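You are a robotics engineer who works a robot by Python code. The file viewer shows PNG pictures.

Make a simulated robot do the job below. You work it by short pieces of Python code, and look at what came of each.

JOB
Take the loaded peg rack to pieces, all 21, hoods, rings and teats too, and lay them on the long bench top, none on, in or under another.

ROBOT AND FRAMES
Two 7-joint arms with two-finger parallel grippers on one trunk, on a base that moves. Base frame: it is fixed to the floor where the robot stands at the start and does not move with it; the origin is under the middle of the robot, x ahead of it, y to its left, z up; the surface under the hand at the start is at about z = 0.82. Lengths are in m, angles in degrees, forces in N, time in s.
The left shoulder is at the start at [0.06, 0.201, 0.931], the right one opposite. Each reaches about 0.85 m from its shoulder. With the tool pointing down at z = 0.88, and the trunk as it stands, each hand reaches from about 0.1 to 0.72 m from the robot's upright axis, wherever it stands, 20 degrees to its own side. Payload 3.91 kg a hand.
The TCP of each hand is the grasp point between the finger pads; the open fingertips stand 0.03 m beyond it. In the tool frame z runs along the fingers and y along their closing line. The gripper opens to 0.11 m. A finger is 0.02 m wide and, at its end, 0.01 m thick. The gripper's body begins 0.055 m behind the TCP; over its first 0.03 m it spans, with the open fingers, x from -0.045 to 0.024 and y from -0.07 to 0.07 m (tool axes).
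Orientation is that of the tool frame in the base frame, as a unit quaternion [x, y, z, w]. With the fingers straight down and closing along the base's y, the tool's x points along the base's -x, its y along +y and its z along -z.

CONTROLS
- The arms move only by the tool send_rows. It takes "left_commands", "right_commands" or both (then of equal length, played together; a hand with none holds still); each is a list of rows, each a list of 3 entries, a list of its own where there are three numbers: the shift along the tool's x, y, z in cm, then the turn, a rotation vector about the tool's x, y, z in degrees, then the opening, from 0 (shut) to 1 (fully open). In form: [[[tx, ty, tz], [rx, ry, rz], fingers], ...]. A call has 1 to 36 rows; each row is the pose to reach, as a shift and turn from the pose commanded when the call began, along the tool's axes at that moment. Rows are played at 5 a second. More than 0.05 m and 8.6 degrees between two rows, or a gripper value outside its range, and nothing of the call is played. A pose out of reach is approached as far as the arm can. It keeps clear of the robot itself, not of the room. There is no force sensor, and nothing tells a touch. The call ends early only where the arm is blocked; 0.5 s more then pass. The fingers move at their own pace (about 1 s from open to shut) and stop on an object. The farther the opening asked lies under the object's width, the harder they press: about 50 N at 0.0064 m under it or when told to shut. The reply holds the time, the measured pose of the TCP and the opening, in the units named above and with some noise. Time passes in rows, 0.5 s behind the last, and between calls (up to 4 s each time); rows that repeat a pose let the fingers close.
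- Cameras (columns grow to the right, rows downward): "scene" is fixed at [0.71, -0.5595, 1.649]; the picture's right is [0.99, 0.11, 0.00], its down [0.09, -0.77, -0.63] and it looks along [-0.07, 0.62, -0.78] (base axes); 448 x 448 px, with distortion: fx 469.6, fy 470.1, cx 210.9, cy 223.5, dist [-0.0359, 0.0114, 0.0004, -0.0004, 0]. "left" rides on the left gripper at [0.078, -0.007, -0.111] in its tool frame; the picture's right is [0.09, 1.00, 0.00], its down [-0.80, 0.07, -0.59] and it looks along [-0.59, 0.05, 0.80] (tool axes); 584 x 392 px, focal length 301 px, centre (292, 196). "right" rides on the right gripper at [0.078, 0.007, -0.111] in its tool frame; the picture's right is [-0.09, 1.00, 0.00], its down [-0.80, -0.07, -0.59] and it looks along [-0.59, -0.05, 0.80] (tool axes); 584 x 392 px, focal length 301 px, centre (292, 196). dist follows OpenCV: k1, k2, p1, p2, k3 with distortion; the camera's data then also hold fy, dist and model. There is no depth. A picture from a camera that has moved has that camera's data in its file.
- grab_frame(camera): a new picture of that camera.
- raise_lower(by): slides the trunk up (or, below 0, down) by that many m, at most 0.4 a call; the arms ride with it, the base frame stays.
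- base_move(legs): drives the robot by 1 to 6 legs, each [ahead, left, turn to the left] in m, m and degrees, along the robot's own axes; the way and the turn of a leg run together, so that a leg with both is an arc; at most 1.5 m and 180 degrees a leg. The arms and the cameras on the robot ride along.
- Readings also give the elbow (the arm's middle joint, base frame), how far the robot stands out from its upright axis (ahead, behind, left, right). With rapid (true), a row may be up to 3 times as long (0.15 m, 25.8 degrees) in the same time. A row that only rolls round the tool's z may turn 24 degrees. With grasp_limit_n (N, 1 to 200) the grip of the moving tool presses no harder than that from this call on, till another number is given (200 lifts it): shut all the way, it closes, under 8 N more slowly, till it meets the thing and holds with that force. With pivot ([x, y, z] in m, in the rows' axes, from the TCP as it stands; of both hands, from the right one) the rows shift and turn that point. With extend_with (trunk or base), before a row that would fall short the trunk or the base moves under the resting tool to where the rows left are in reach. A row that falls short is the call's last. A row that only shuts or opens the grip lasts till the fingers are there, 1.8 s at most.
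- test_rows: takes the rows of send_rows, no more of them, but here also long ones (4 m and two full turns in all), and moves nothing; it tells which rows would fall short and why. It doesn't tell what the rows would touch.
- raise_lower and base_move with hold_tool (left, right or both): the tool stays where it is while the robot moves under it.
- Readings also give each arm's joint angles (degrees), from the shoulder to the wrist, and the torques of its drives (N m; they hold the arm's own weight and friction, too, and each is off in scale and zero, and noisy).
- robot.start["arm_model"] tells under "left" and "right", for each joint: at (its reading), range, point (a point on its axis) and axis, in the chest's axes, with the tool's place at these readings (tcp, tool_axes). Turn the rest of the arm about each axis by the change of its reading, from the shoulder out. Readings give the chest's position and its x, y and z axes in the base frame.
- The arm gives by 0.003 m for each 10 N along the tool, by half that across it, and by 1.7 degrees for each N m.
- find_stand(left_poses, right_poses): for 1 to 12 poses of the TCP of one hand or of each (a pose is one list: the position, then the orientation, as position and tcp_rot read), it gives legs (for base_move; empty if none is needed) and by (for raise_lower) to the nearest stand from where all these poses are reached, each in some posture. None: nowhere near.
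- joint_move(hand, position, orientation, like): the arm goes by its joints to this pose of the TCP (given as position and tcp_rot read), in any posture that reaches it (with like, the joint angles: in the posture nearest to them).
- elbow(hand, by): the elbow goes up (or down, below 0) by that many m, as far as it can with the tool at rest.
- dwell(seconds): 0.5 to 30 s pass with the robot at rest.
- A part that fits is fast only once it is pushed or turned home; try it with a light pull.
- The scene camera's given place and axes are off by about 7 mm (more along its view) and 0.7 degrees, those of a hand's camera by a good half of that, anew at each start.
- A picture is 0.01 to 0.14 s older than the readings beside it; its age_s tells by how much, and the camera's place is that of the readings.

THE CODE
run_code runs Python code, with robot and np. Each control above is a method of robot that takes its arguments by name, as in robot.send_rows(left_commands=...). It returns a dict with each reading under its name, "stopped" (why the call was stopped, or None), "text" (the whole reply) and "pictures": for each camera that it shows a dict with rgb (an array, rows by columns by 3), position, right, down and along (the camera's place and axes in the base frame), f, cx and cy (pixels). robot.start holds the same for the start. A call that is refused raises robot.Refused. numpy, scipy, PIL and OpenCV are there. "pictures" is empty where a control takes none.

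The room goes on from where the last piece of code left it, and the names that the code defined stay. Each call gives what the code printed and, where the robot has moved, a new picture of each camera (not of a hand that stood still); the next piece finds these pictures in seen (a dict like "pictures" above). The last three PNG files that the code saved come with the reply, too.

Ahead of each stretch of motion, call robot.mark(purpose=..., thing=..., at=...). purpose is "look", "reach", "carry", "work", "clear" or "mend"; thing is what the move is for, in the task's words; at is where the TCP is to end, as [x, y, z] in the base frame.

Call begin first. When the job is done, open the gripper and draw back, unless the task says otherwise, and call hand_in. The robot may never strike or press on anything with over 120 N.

Request:
begin()

```text
The code runs in /workdir/runs/start0.
time: 0.0
left_position: [0.4767, 0.2175, 1.0943]
left_tcp_rot: [0.0, 1.0, -0.001, -0.001]
left_gripper_width: 0.1104
left_joint angles: [-15.9, 20.6, -1.2, 62.6, -19.3, 101.3, 11.7]
left_joint torques: [-3.8, -9.57, 1.18, -5.89, 0.0, -0.03, -0.06]
left_elbow: [0.1777, 0.2797, 1.239]
right_position: [0.459, -0.1136, 1.1623]
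right_tcp_rot: [0.0, 1.0, 0.0, -0.001]
right_gripper_width: 0.1099
right_joint angles: [-30.1, 27.9, 0.4, 46.9, -19.1, 114.4, 23.9]
right_joint torques: [-5.07, -7.87, 2.06, -8.33, 0.12, 0.01, -0.13]
right_elbow: [0.1952, -0.2271, 1.2399]
trunk travel left (down, up): [-0.375, 0.215]
robot x, y, heading: [0.0025, -0.0034, -0.2]
stands out: [0.521, 0.287, 0.348, 0.306]
chest position: [0.0018, -0.0002, 0.9298]
chest axes: [[1.0, 0.0, -0.0019], [0.0, 1.0, -0.0003], [0.0019, 0.0003, 1.0]]
at 0 s; pictures: scene, right, left
```

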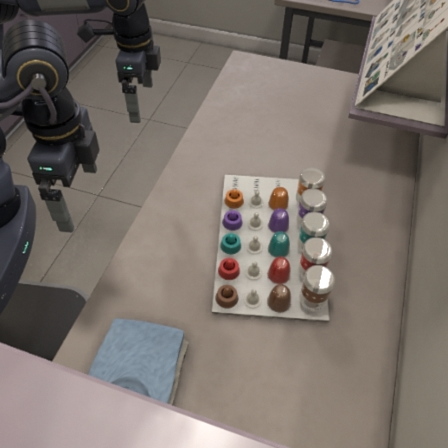

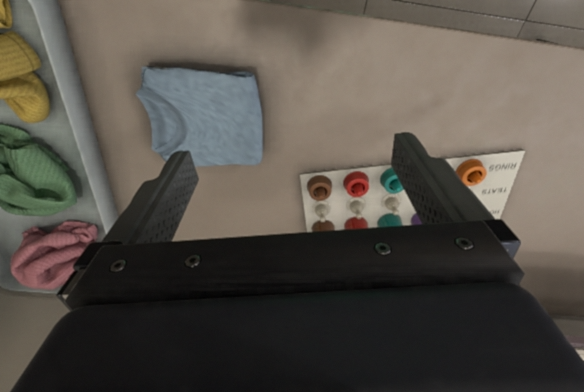

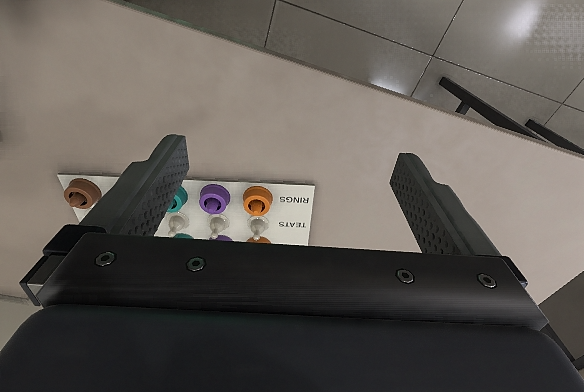

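```python
from PIL import Image
import cv2, json
print(robot.start.keys())
print(robot.start['arm_model'])
P=robot.start['pictures']
for k,v in P.items():
    print(k,{a:b for a,b in v.items() if a!='rgb'})
def up(rgb,box,s,name):
    im=Image.fromarray(rgb).crop(box)
    im=im.resize((int(im.width*s),int(im.height*s)),Image.BICUBIC); im.save(name)
up(P['scene']['rgb'],(195,150,355,330),6,'s.png')
up(P['scene']['rgb'],(0,0,448,448),2.4,'s2.png')
up(P['left']['rgb'],(40,140,340,270),4,'l.png')
```

```text
dict_keys(['stopped', 'text', 'time', 'left_position', 'left_tcp_rot', 'left_gripper_width', 'left_joint angles', 'left_joint torques', 'left_elbow', 'right_position', 'right_tcp_rot', 'right_gripper_width', 'right_joint angles', 'right_joint torques', 'right_elbow', 'trunk travel left (down, up)', 'robot x, y, heading', 'stands out', 'chest position', 'chest axes', 'pictures', 'arm_model'])
{'left': {'at': [-15.89, 20.62, -1.2, 62.65, -19.35, 101.33, 11.67], 'range': [[-129.0, 129.0], [-84.0, 118.0], [-147.0, 147.0], [2.0, 152.0], [-164.0, 164.0], [-115.0, 115.0], [-172.0, 172.0]], 'point': [[0.0585, 0.146, -0.1508], [0.0583, 0.2012, 0.0004], [0.0924, 0.2245, 0.093], [0.1722, 0.2789, 0.309], [0.268, 0.2591, 0.3288], [0.4716, 0.2171, 0.371], [0.4718, 0.2171, 0.301]], 'axis': [[-0.0018, 0.3427, 0.9395], [0.2743, 0.9036, -0.3291], [-0.3371, -0.2301, -0.9129], [0.2554, 0.911, -0.3239], [-0.9598, 0.1983, -0.1989], [0.2022, 0.9794, 0.0009], [-0.0027, -0.0003, 1.0]], 'slides': [False, False, False, False, False, False, False], 'tcp': [0.4722, 0.2171, 0.166], 'tool_axes': [[-1.0, -0.0001, -0.0027], [-0.0001, 1.0, 0.0003], [0.0027, 0.0003, -1.0]]}, 'right': {'at': [-30.14, 27.91, 0.42, 46.89, -19.15, 114.41, 23.95], 'range': [[-129.0, 129.0], [-84.0, 118.0], [-147.0, 147.0], [2.0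, 152.0], [-164.0, 164.0], [-115.0, 115.0], [-172.0, 172.0]], 'point': [[0.0585, -0.1464, -0.1509], [0.0583, -0.2017, 0.0003], [0.0991, -0.21, 0.0927], [0.1945, -0.2295, 0.3084], [0.2775, -0.1927, 0.3499], [0.4538, -0.1143, 0.4381], [0.454, -0.1142, 0.3681]], 'axis': [[0.0018, 0.3432, -0.9393], [-0.5027, 0.8123, 0.2958], [0.403, -0.0825, 0.9115], [-0.5083, 0.808, 0.2979], [0.8311, 0.3695, 0.4157], [-0.406, 0.9139, -0.0005], [0.0027, 0.0007, -1.0]], 'slides': [False, False, False, False, False, False, False], 'tcp': [0.4543, -0.1141, 0.2331], 'tool_axes': [[-1.0, -0.0001, -0.0027], [-0.0001, 1.0, 0.0007], [0.0027, 0.0007, -1.0]]}}
scene {'position': array([ 0.71  , -0.5595,  1.649 ]), 'right': array([0.9935, 0.1141, 0.    ]), 'down': array([ 0.0887, -0.7723, -0.629 ]), 'along': array([-0.0718,  0.6249, -0.7774]), 'f': 469.6, 'cx': 210.9, 'cy': 223.5, 'fy': 470.1, 'dist': array([-0.0359,  0.0114,  0.0004, -0.0004,  0.    ]), 'model': 'radial', 'age_s': 0.068}
right {'position': array([ 0.3815, -0.1062,  1.2736]), 'right': array([ 8.790e-02,  9.961e-01, -8.000e-04]), 'down': array([ 0.801 , -0.0701,  0.5945]), 'along': array([ 0.5921, -0.0529, -0.8041]), 'f': 301.0, 'cx': 292.0, 'cy': 196.0, 'age_s': 0.041}
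left {'position': array([0.3977, 0.2115, 1.2068]), 'right': array([-8.780e-02,  9.961e-01, -1.000e-04]), 'down': array([0.8021, 0.0708, 0.5929]), 'along': array([ 0.5906,  0.052 , -0.8053]), 'f': 301.0, 'cx': 292.0, 'cy': 196.0, 'age_s': 0.021}
at 0 s; pictures: s.png, s2.png, l.png
```

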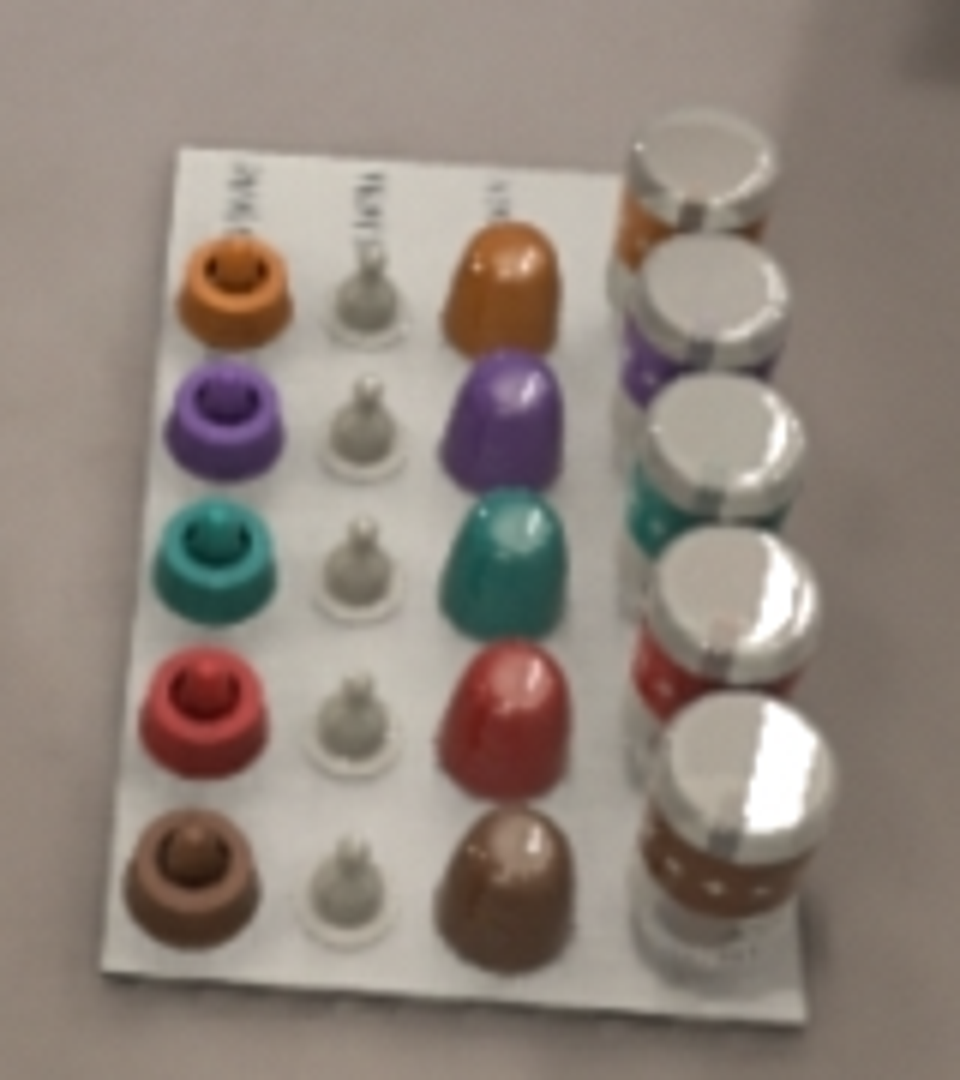

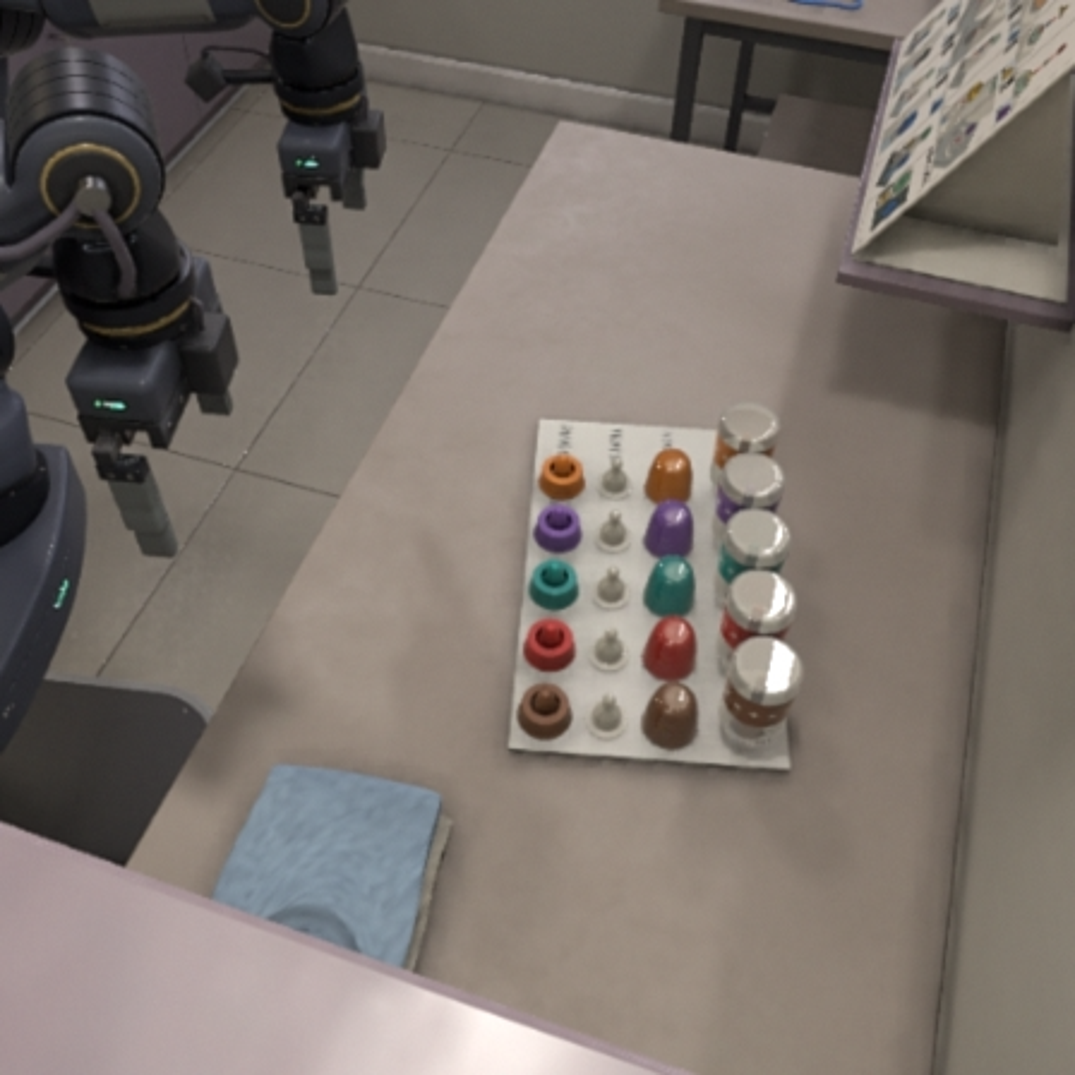

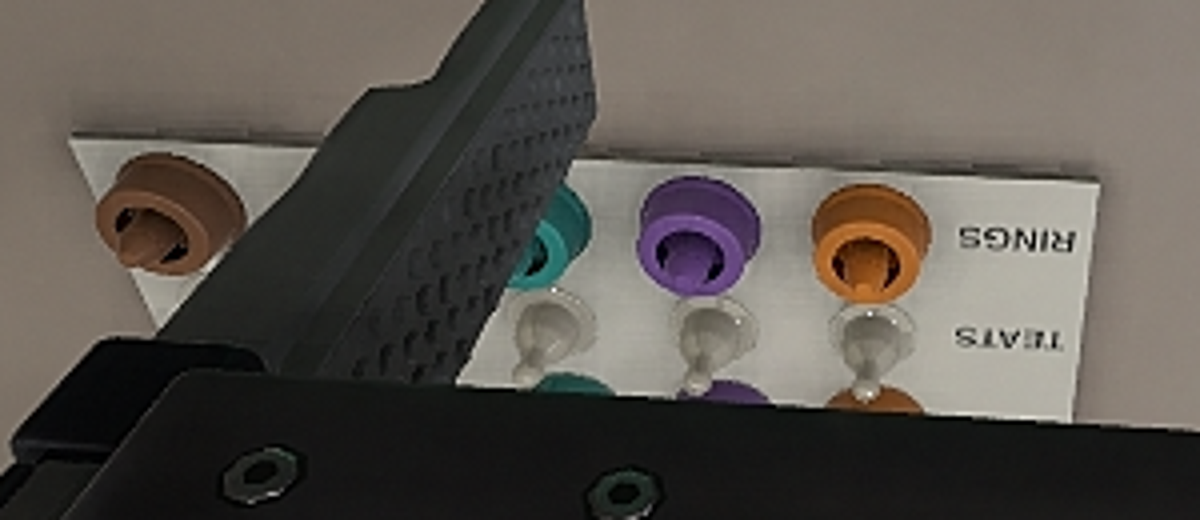

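```python
from scipy.spatial.transform import Rotation as R
from scipy.optimize import least_squares
np.set_printoptions(precision=4,suppress=True,linewidth=150)
def camR(c): 
    M=np.array([c['right'],c['down'],c['along']]).T
    u,s,vt=np.linalg.svd(M); return u@vt
def ray(c,u,v):
    K=np.array([[c['f'],0,c['cx']],[0,c.get('fy',c['f']),c['cy']],[0,0,1]])
    d=np.array(c.get('dist',np.zeros(5)),float)
    p=cv2.undistortPoints(np.array([[[u,v]]],float),K,d)[0,0]
    r=camR(c)@np.array([p[0],p[1],1]); return r/np.linalg.norm(r)
def onz(c,u,v,z):
    r=ray(c,u,v); p=np.array(c['position']); return p+r*(z-p[2])/r[2]
def proj(c,X):
    X=np.atleast_2d(X); q=(X-np.array(c['position']))@camR(c)
    x=q[:,0]/q[:,2]; y=q[:,1]/q[:,2]
    d=c.get('dist',np.zeros(5)); r2=x*x+y*y
    k=1+d[0]*r2+d[1]*r2**2+d[4]*r2**3
    xd=x*k+2*d[2]*x*y+d[3]*(r2+2*x*x); yd=y*k+d[2]*(r2+2*y*y)+2*d[3]*x*y
    return np.c_[c['f']*xd+c['cx'],c.get('fy',c['f'])*yd+c['cy']]
def tri(obs):
    A=np.zeros((3,3));b=np.zeros(3)
    for c,u,v in obs:
        r=ray(c,u,v);M=np.eye(3)-np.outer(r,r);A+=M;b+=M@np.array(c['position'])
    X=np.linalg.solve(A,b)
    return X,[ (proj(c,X)[0]-[u,v]).round(1).tolist() for c,u,v in obs]
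S,L0,R0=P['scene'],P['left'],P['right']
def s6(x,y): return (195+x/6-0.5,150+y/6-0.5)
def l4(x,y): return (40+x/4-0.5,140+y/4-0.5)
print('corner far-left',tri([(S,*s6(180,149)),(L0,*l4(1099,182)),(R0,523,150.5)]))
print('corner near-left',tri([(S,*s6(103,968)),(L0,*l4(71,134)),(R0,300,174)]))
print('corner near-right',onz(S,*s6(805,1020),0.83))
for n,uv in dict(e1=(130,860),e2=(560,122),e3=(860,178),w1=(1005,325),w2=(935,1070),c1=(275,767),c2=(440,792),c3=(452,818),c4=(415,968),c5=(215,895)).items():
    print(n,onz(S,uv[0]/2.4,uv[1]/2.4,0.82))
for c,pts in [(L0,[(110,0),(300,60),(583,158)]),(R0,[(250,0),(583,50),(140,67),(255,68),(262,163),(165,166),(60,0),(115,230)])]:
    for p in pts: print(p,onz(c,*p,0.82))
up(R0['rgb'],(280,120,584,260),4,'r.png')
up(R0['rgb'],(0,0,584,392),2,'r2.png')
up(L0['rgb'],(0,0,584,392),2,'l2.png')
```

```text
corner far-left (array([0.653 , 0.2645, 0.8217]), [[1.5, 0.2], [-2.5, -1.9], [3.7, -0.6]])
corner near-left (array([ 0.663 , -0.1164,  0.8271]), [[1.2, -0.2], [-1.7, -1.0], [0.6, -0.4]])
corner near-right [ 0.8876 -0.1119  0.83  ]
e1 [ 0.3817 -0.245   0.82  ]
e2 [0.6237 0.8328 0.82  ]
e3 [1.0181 0.7475 0.82  ]
w1 [1.1569 0.4751 0.82  ]
w2 [ 0.9816 -0.3294  0.82  ]
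c1 [ 0.4741 -0.1541  0.82  ]
c2 [ 0.6108 -0.1604  0.82  ]
c3 [ 0.6236 -0.1814  0.82  ]
c4 [ 0.6137 -0.3002  0.82  ]
c5 [ 0.4546 -0.2642  0.82  ]
(110, 0) [0.4371 0.0178 0.82  ]
(300, 60) [0.4791 0.2283 0.82  ]
(583, 158) [0.5754 0.6536 0.82  ]
(250, 0) [ 0.4037 -0.1619  0.82  ]
(583, 50) [0.5012 0.2855 0.82  ]
(140, 67) [ 0.4691 -0.3316  0.82  ]
(255, 68) [ 0.4848 -0.1687  0.82  ]
(262, 163) [ 0.6401 -0.1816  0.82  ]
(165, 166) [ 0.6313 -0.3512  0.82  ]
(60, 0) [ 0.3826 -0.4015  0.82  ]
(115, 230) [ 0.7701 -0.5044  0.82  ]
at 0 s; pictures: r.png, r2.png, l2.png
```

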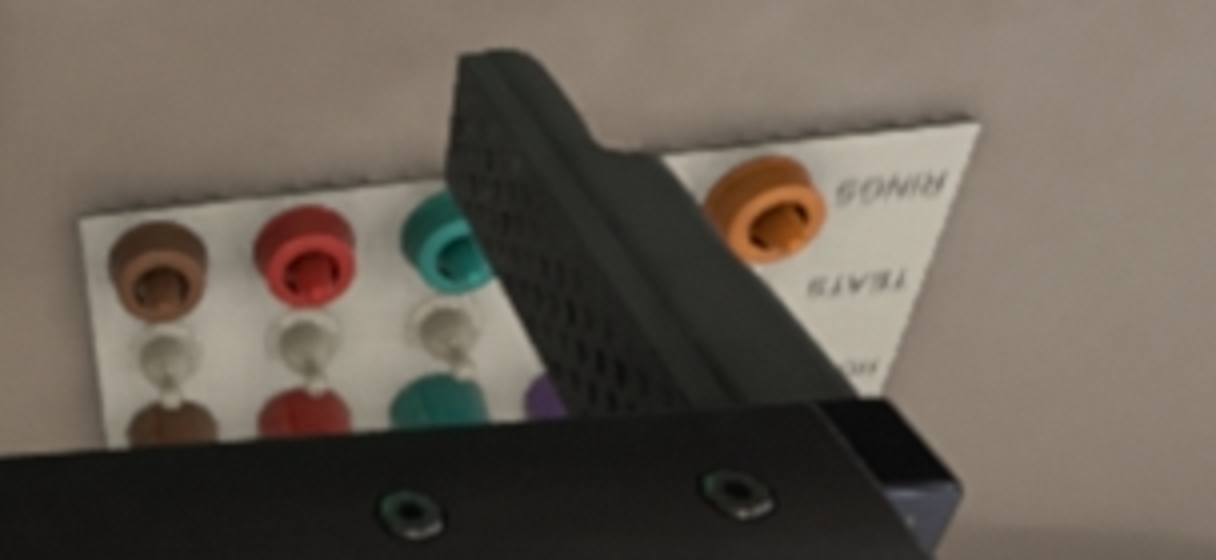

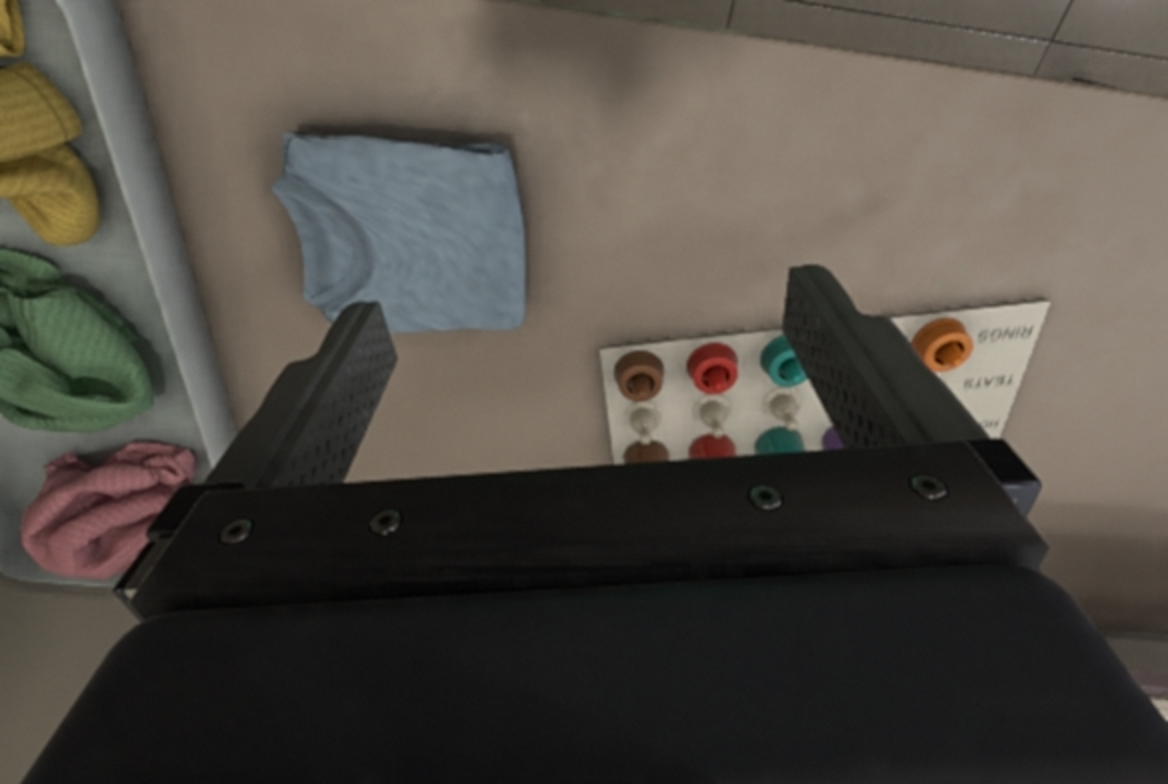

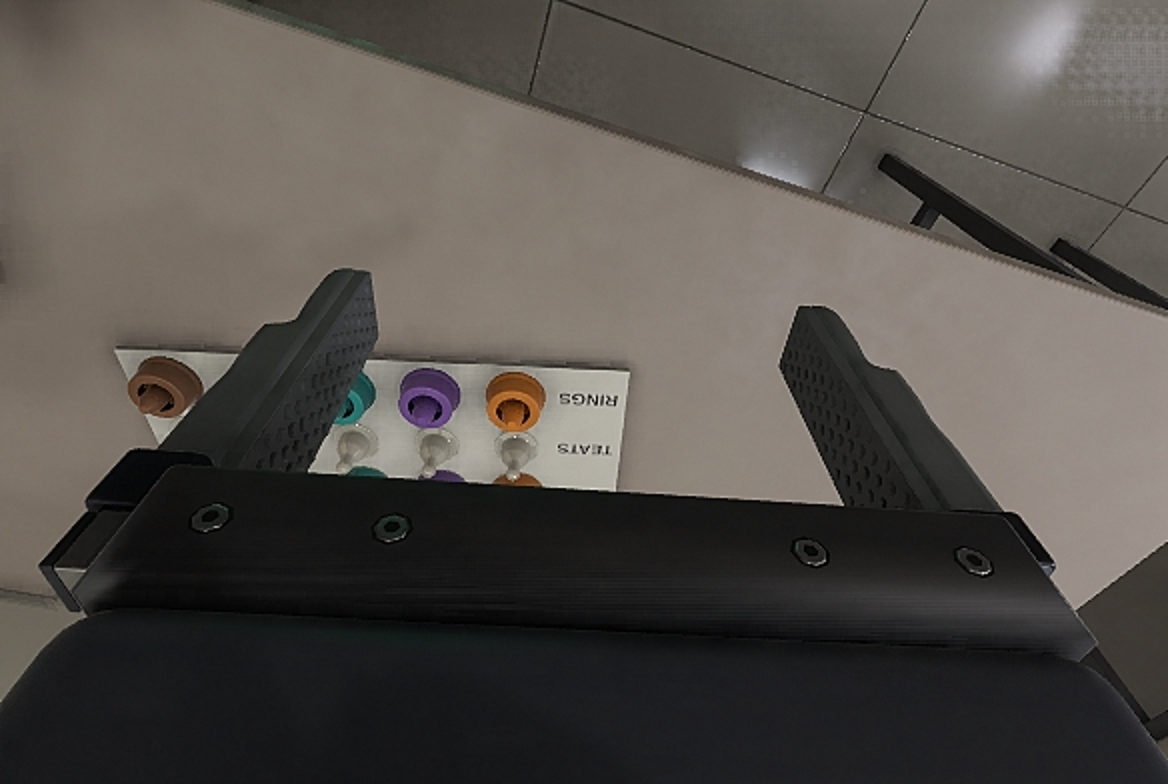

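```python
def avg(cam,n=6):
    fs=[robot.grab_frame(camera=cam)['pictures'][cam] for _ in range(n)]
    c=dict(fs[0]); c['rgb']=np.mean([f['rgb'].astype(float) for f in fs],0).round().astype(np.uint8)
    for k in ['position','right','down','along']: c[k]=np.mean([f[k] for f in fs],0)
    return c
S=avg('scene');L0=avg('left');R0=avg('right')
print(L0['position'],R0['position'])
def onplane(c,u,v,p0,n):
    r=ray(c,u,v);p=np.array(c['position']);return p+r*((np.array(p0)-p)@n)/(r@n)
d=np.array([0.1753,0.8045,0]);d/=np.linalg.norm(d);nw=np.array([d[1],-d[0],0])
print('wall dir',np.degrees(np.arctan2(d[0],d[1])))
sh=onplane(S,1075/2.4,322/2.4,[1.165,0.475,0.82],nw);print('shelf at wall',sh, 'front',onz(S,840/2.4,275/2.4,sh[2]),onz(S,895/2.4,40/2.4,sh[2]))
for z in [1.2,1.3,1.4,1.5,1.55]:
    print('pink',z,onz(S,0,343,z),onz(S,285,447,z))
for p in [(85,520),(75,470),(60,620),(5,740)]:
    print('trunk',p,onplane(S,p[0]/2.4,p[1]/2.4,[0,0,0],np.array([0,1.,0])),onplane(S,p[0]/2.4,p[1]/2.4,[0,0.1,0],np.array([0,1.,0])))
for z in [0.1,0.2,0.3]: print('base',z,onz(S,205/2.4,715/2.4,z),onz(S,185/2.4,692/2.4,z),onz(S,50/2.4,680/2.4,z),onz(S,125/2.4,860/2.4,z))
# ring peg tips / teat tips
print('orange ring top',tri([(S,*s6(235,272)),(L0,*l4(866,262)),(R0,280+780/4-.5,120+225/4-.5)]))
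print('brown ring top',tri([(S,*s6(193,858)),(L0,*l4(152,232)),(R0,280+161/4-.5,120+286/4-.5)]))
print('teal teat tip',tri([(S,*s6(363,525)),(L0,*l4(528,374)),(R0,280+462/4-.5,120+368/4-.5)]))
up(S['rgb'],(205,160,345,325),7,'s.png')
up(S['rgb'],(285,235,345,325),12,'s2.png')
```

```text
[0.3977 0.2115 1.2068] [ 0.3815 -0.1062  1.2736]
wall dir 12.292564248283917
shelf at wall [1.1153 0.2469 1.0122] front [0.9154 0.2872 1.0122] [1.0113 0.7312 1.0122]
pink 1.2 [ 0.4713 -0.3799  1.2   ] [ 0.7636 -0.4459  1.2   ]
pink 1.3 [ 0.5245 -0.4199  1.3   ] [ 0.7517 -0.4712  1.3   ]
pink 1.4 [ 0.5777 -0.4599  1.4   ] [ 0.7397 -0.4965  1.4   ]
pink 1.5 [ 0.6308 -0.4999  1.5   ] [ 0.7278 -0.5218  1.5   ]
pink 1.55 [ 0.6574 -0.5199  1.55  ] [ 0.7218 -0.5345  1.55  ]
trunk (85, 520) [0.2895 0.     0.9247] [0.2143 0.1    0.7953]
trunk (75, 470) [0.3003 0.     0.9883] [0.2271 0.1    0.8702]
trunk (60, 620) [0.2165 0.     0.7656] [0.1283 0.1    0.6077]
trunk (5, 740) [0.0639 0.     0.4981] [-0.0516  0.1     0.2924]
base 0.1 [0.138  0.2734 0.1   ] [0.0945 0.3105 0.1   ] [-0.1292  0.3066  0.1   ] [0.0894 0.0273 0.1   ]
base 0.2 [0.1749 0.2197 0.2   ] [0.1342 0.2543 0.2   ] [-0.075   0.2507  0.2   ] [ 0.1294 -0.0106  0.2   ]
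base 0.3 [0.2119 0.1659 0.3   ] [0.174  0.1981 0.3   ] [-0.0209  0.1948  0.3   ] [ 0.1695 -0.0485  0.3   ]
orange ring top (array([0.6814, 0.1787, 0.8451]), [[1.3, -0.3], [-1.9, -1.9], [1.8, -0.2]])
brown ring top (array([ 0.6888, -0.084 ,  0.8479]), [[1.2, -0.2], [-1.6, -1.6], [0.7, 0.1]])
teal teat tip (array([0.7366, 0.049 , 0.8603]), [[1.3, 0.0], [-2.0, -1.9], [1.8, 0.2]])
at 0 s; pictures: s.png, s2.png
```

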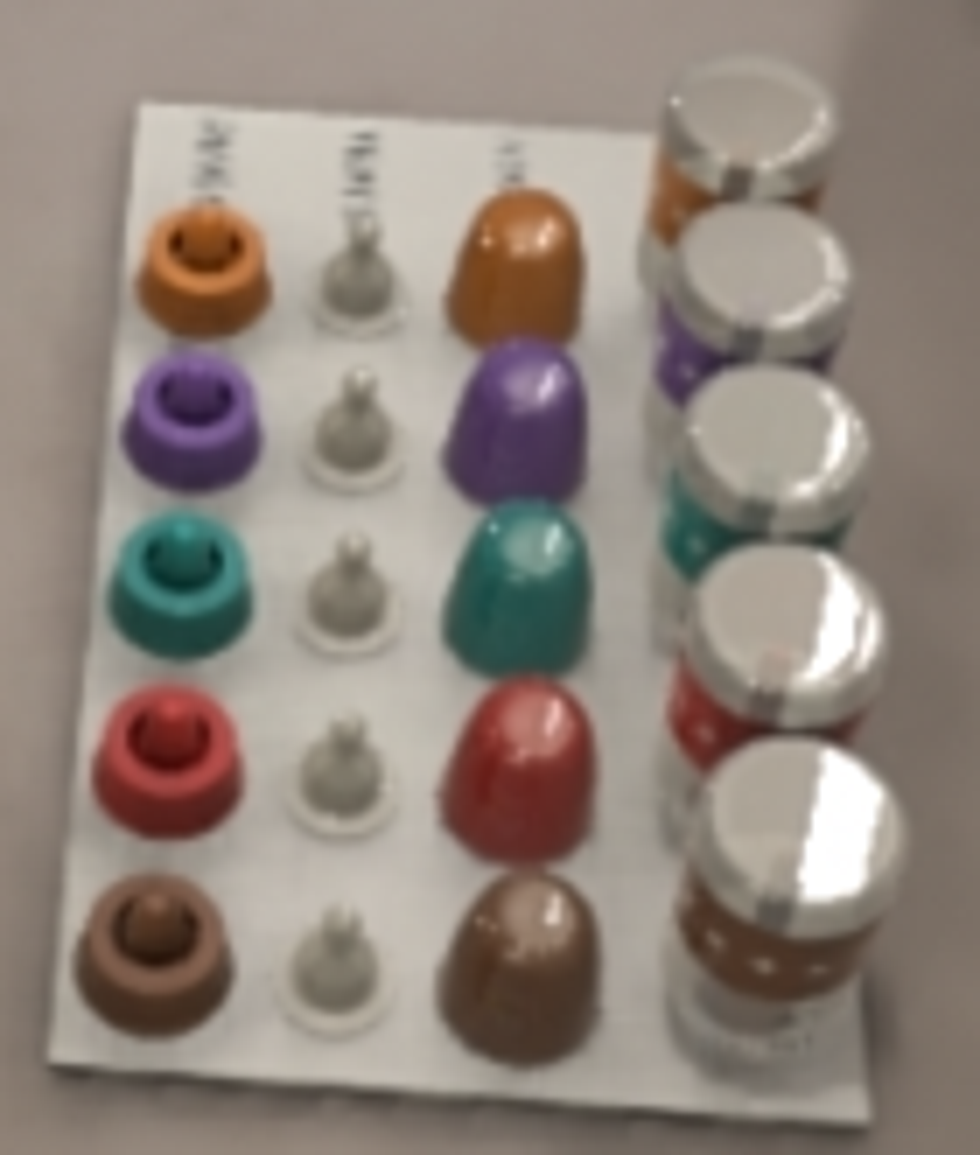

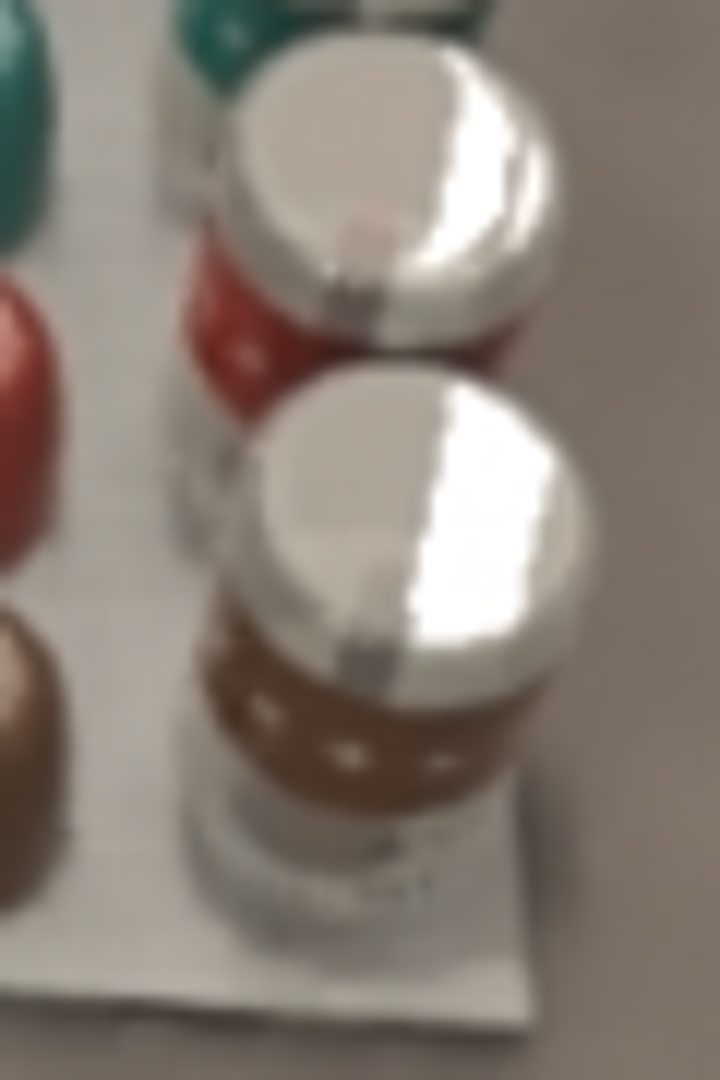

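```python
im=S['rgb'][100:400,0:130].astype(float)/255
im=(np.clip(im*1.6,0,1)**0.7*255).astype(np.uint8)
Image.fromarray(im).resize((130*4,300*4),Image.BICUBIC).save('s.png')
AM=robot.start['arm_model']
def fk(hand,q):
    m=AM[hand];T=np.eye(4);pts=[]
    for i in range(7):
        a=np.array(m['axis'][i]);a/=np.linalg.norm(a);p=np.array(m['point'][i])
        pts.append(T[:3,:3]@p+T[:3,3])
        Ri=R.from_rotvec(a*np.radians(q[i]-m['at'][i])).as_matrix()
        Ti=np.eye(4);Ti[:3,:3]=Ri;Ti[:3,3]=p-Ri@p;T=T@Ti
    return T[:3,:3]@np.array(m['tcp'])+T[:3,3],T[:3,:3]@np.array(m['tool_axes']).T,np.array(pts)
for e in [2,15,30,45,60]:
    q=list(AM['left']['at']);q[3]=e;p,M,pts=fk('left',q);print(e,np.linalg.norm(pts[5]-pts[1]))
def Rdown(yaw,tilt=0):
    # yaw about base z of the standard down pose; tilt about the closing axis (fingers lean toward tool -x, i.e. forward at yaw 0)
    return R.from_euler('z',yaw,degrees=True)*R.from_quat([0,1,0,0])*R.from_euler('y',-tilt,degrees=True)
print(Rdown(0,20).as_matrix())
def pose(p,yaw,tilt=0): return list(p)+Rdown(yaw,tilt).as_quat().tolist()
for kw in [dict(left_poses=[pose((0.85,y,z),-60) for y in(-0.08,0.05,0.18) for z in (0.93,1.05)]),
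           dict(right_poses=[pose((0.85,y,z),60) for y in(-0.08,0.05,0.18) for z in (0.93,1.05)]),
           dict(left_poses=[pose((0.85,y,z),-60) for y in(0.05,0.18) for z in (0.93,1.05)],right_poses=[pose((0.85,y,z),60) for y in(-0.08,-0.02) for z in (0.93,1.05)])]:
    print(robot.find_stand(**kw)['text'])
```

```text
2 0.6498367082046942
15 0.6443818222948131
30 0.6278206215958271
45 0.600537189839733
60 0.5630012385017864
[[-0.9397  0.      0.342 ]
 [ 0.      1.      0.    ]
 [-0.342   0.     -0.9397]]
legs: [[0.3, -0.15, 0.0]]
by: 0.2
legs: [[0.45, 0.225, 0.0]]
by: 0.0
legs: [[0.375, 0.0, 0.0]]
by: 0.2
at 0 s; pictures: scene, s.png
```

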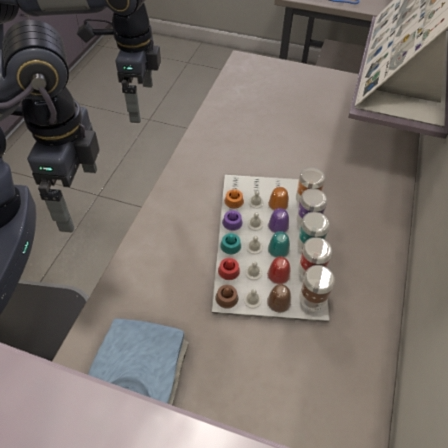

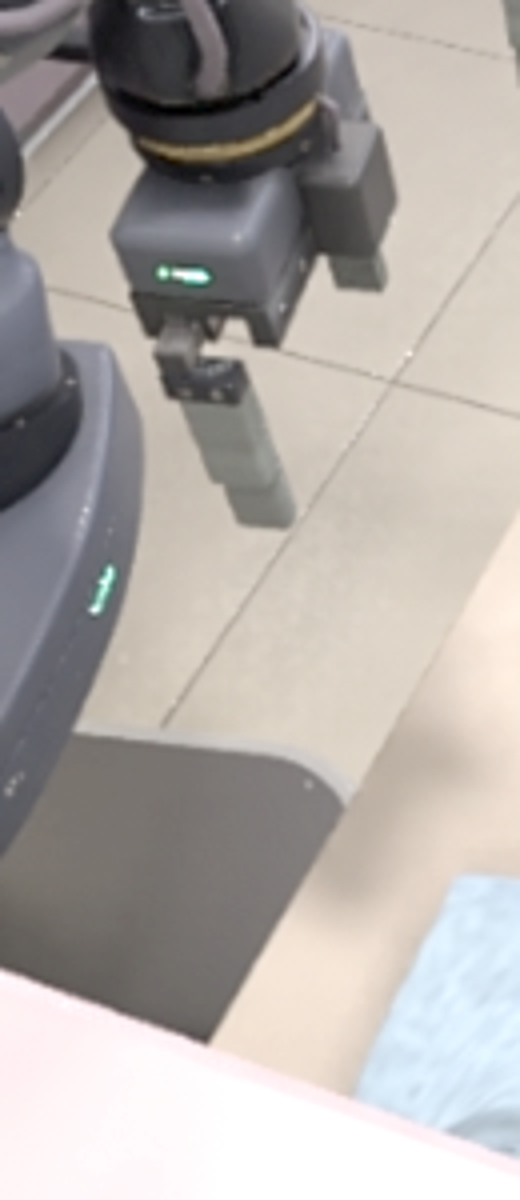

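```python
S_a=S
robot.mark(purpose='reach',thing='bottles on the peg rack',at=[0.85,0.18,0.93])
r=robot.raise_lower(by=0.19,hold_tool='both');print(r['text'])
S=avg('scene',3)
im=S['rgb'][40:400,0:130].astype(float)/255
im=(np.clip(im*1.6,0,1)**0.7*255).astype(np.uint8)
Image.fromarray(im).resize((130*3,360*3),Image.BICUBIC).save('s.png')
```

```text
time: 3.4
left_position: [0.4762, 0.2183, 1.0926]
left_tcp_rot: [0.0, 1.0, -0.001, -0.001]
left_gripper_width: 0.1104
left_joint angles: [-9.1, 23.7, -3.7, 92.0, -20.0, 67.7, 13.9]
left_joint torques: [-4.07, -11.03, 1.4, -5.95, 0.02, 0.07, -0.05]
left_elbow: [0.1963, 0.2883, 1.4167]
right_position: [0.4594, -0.1121, 1.1593]
right_tcp_rot: [0.0, 1.0, 0.0, -0.001]
right_gripper_width: 0.1099
right_joint angles: [-23.9, 24.0, -1.4, 86.1, -18.3, 78.4, 27.6]
right_joint torques: [-5.22, -7.83, 3.01, -9.42, 0.11, 0.06, -0.11]
right_elbow: [0.1872, -0.2576, 1.4303]
trunk travel left (down, up): [-0.565, 0.025]
robot x, y, heading: [0.0025, -0.0034, -0.2]
stands out: [0.522, 0.287, 0.353, 0.325]
chest position: [0.0016, 0.0008, 1.1195]
chest axes: [[1.0, 0.0, -0.0019], [0.0, 1.0, -0.0002], [0.0019, 0.0002, 1.0]]
at 3 s; pictures: scene, s.png
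```

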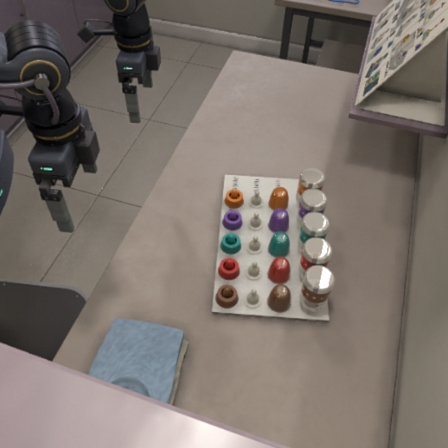

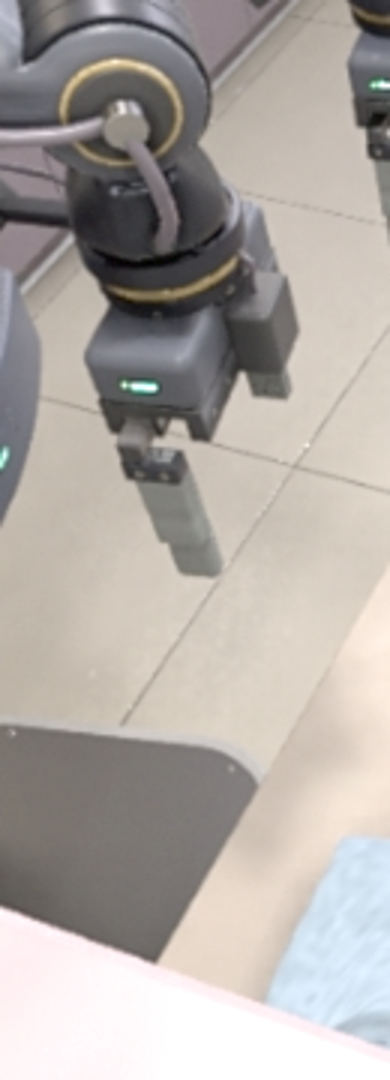

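```python
Sb=dict(S);Sb['position']=np.array(S['position'])-[0,0,0.19]
print('light',tri([(S_a,27.0,241.5),(Sb,1.2,188.5)]))
print('corner',tri([(S_a,26.0,186),(Sb,2.5,130)]))
print('sil',tri([(S_a,35.5,215),(Sb,12.5,160)]))
print(proj(S_a,[[0.0585,0.146,0.779],[0.0585,-0.146,0.779],[0.15,0,0.75],[0.2,0,0.75]]))
for z in [0.1,0.15,0.2,0.3]: print(z,onz(S,4,284,z),onz(S,77,296,z))
```

```text
light (array([0.1793, 0.0777, 0.7217]), [[0.3, -0.1], [-0.4, 0.2]])
corner (array([0.123 , 0.2401, 0.7439]), [[0.4, -0.1], [-0.4, 0.1]])
sil (array([0.1788, 0.153 , 0.7348]), [[0.6, -0.2], [-0.7, 0.2]])
[[-16.0561 201.3324]
 [-72.8235 304.0679]
 [ -0.1593 259.4399]
 [ 20.2842 261.504 ]]
0.1 [-0.1934  0.296   0.1   ] [0.1039 0.2778 0.1   ]
0.15 [-0.1642  0.2683  0.15  ] [0.1235 0.2507 0.15  ]
0.2 [-0.1351  0.2407  0.2   ] [0.1431 0.2237 0.2   ]
0.3 [-0.0767  0.1855  0.3   ] [0.1822 0.1697 0.3   ]
at 3 s; pictures: none, as the robot has not moved
```

```python
L1=avg('left',3);R1=avg('right',3)
robot.mark(purpose='reach',thing='bottles on the peg rack',at=[0.67,0.28,1.09])
r=robot.base_move(legs=[[0.19,0.063,0]]);print(r['text'])
S2=avg('scene');L2=avg('left');R2=avg('right')
up(L2['rgb'],(0,0,584,392),2,'l2.png');up(R2['rgb'],(0,0,584,392),2,'r2.png')
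```

```text
time: 5.3
left_position: [0.663, 0.2857, 1.0934]
left_tcp_rot: [-0.003, 1.0, 0.0, -0.001]
left_gripper_width: 0.1104
left_joint angles: [-9.1, 23.7, -3.7, 91.9, -20.0, 67.8, 13.9]
left_joint torques: [-3.84, -11.28, 1.44, -5.27, 0.03, 0.05, -0.03]
left_elbow: [0.3806, 0.3501, 1.4178]
right_position: [0.6473, -0.046, 1.1615]
right_tcp_rot: [-0.003, 1.0, -0.001, -0.001]
right_gripper_width: 0.1099
right_joint angles: [-23.9, 23.9, -1.4, 86.1, -18.3, 78.6, 27.5]
right_joint torques: [-5.16, -8.32, 2.86, -8.65, 0.11, 0.05, -0.08]
right_elbow: [0.3727, -0.1908, 1.4311]
trunk travel left (down, up): [-0.564, 0.026]
robot x, y, heading: [0.1918, 0.0648, 0.2]
stands out: [0.523, 0.287, 0.353, 0.325]
chest position: [0.1898, 0.0658, 1.1198]
chest axes: [[1.0, 0.0055, -0.0024], [-0.0055, 1.0, -0.0004], [0.0024, 0.0004, 1.0]]
at 5 s; pictures: scene, right, left, l2.png, r2.png
```

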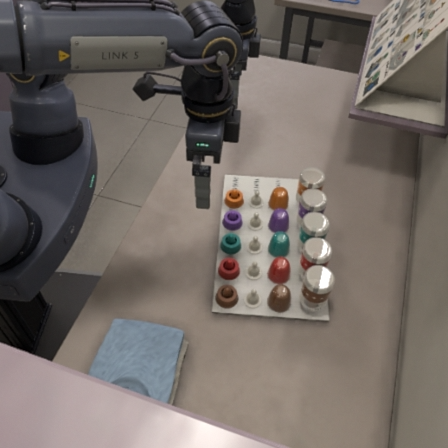

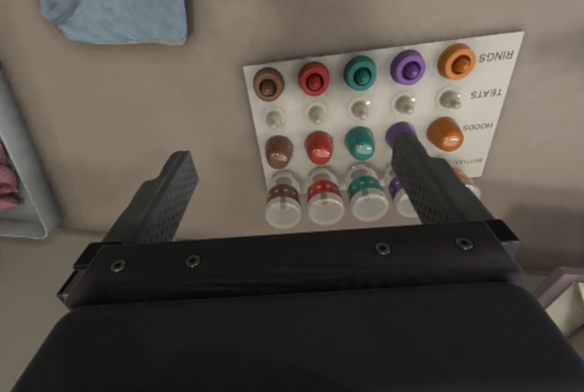

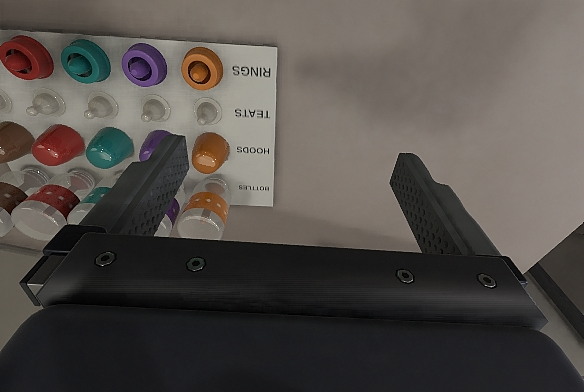

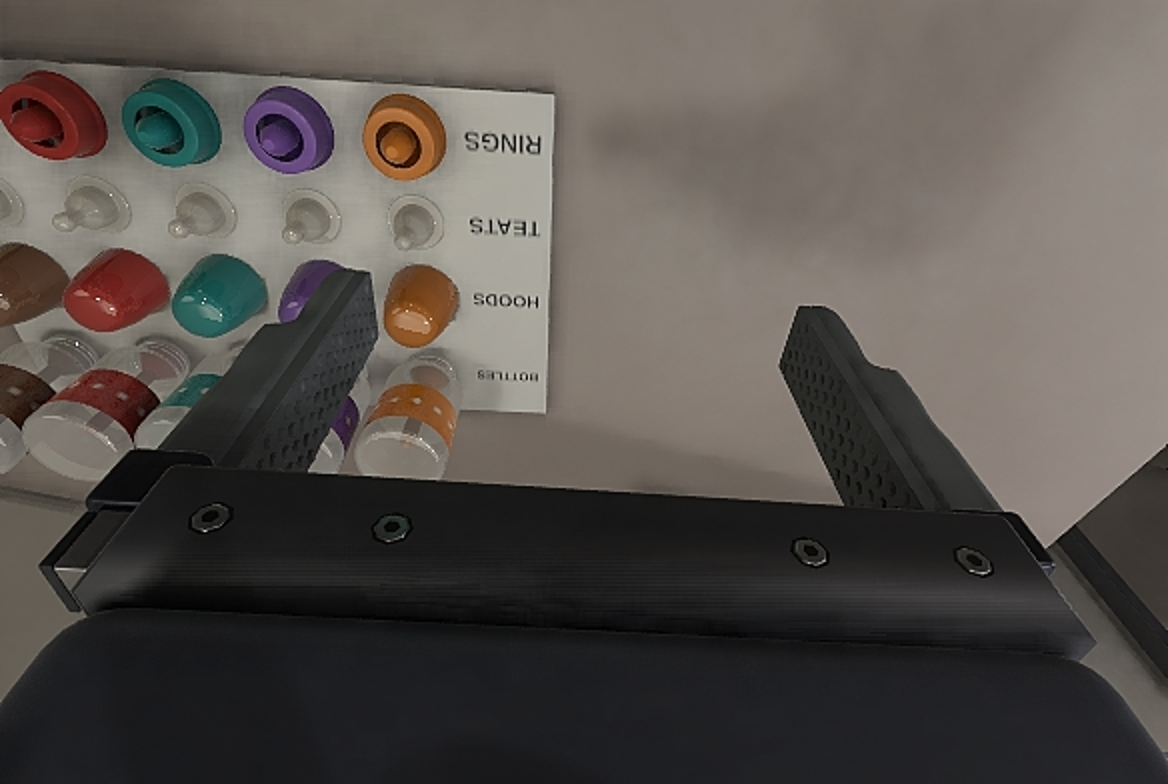

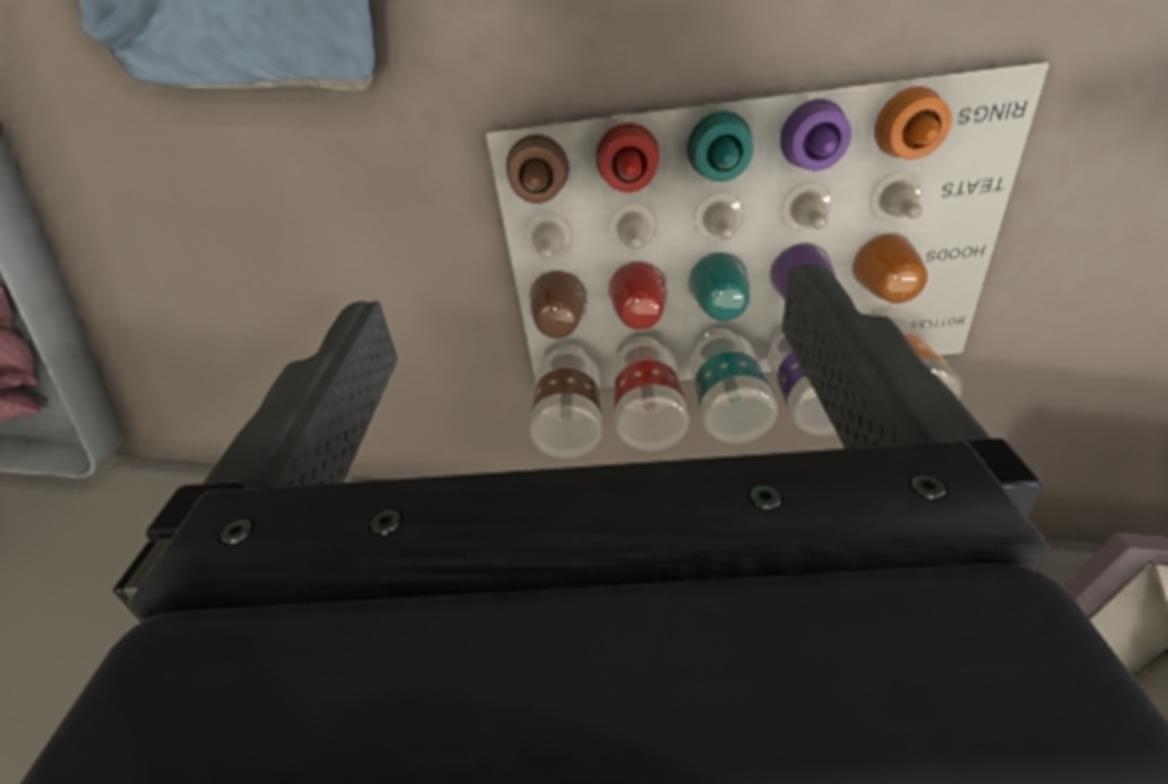

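```python
up(R2['rgb'],(235,20,535,240),5,'r2.png');up(L2['rgb'],(0,25,290,250),5,'l2.png')
up(R2['rgb'],(250,160,400,240),9,'r3.png')
```

```text
at 5 s; pictures: r2.png, l2.png, r3.png
```

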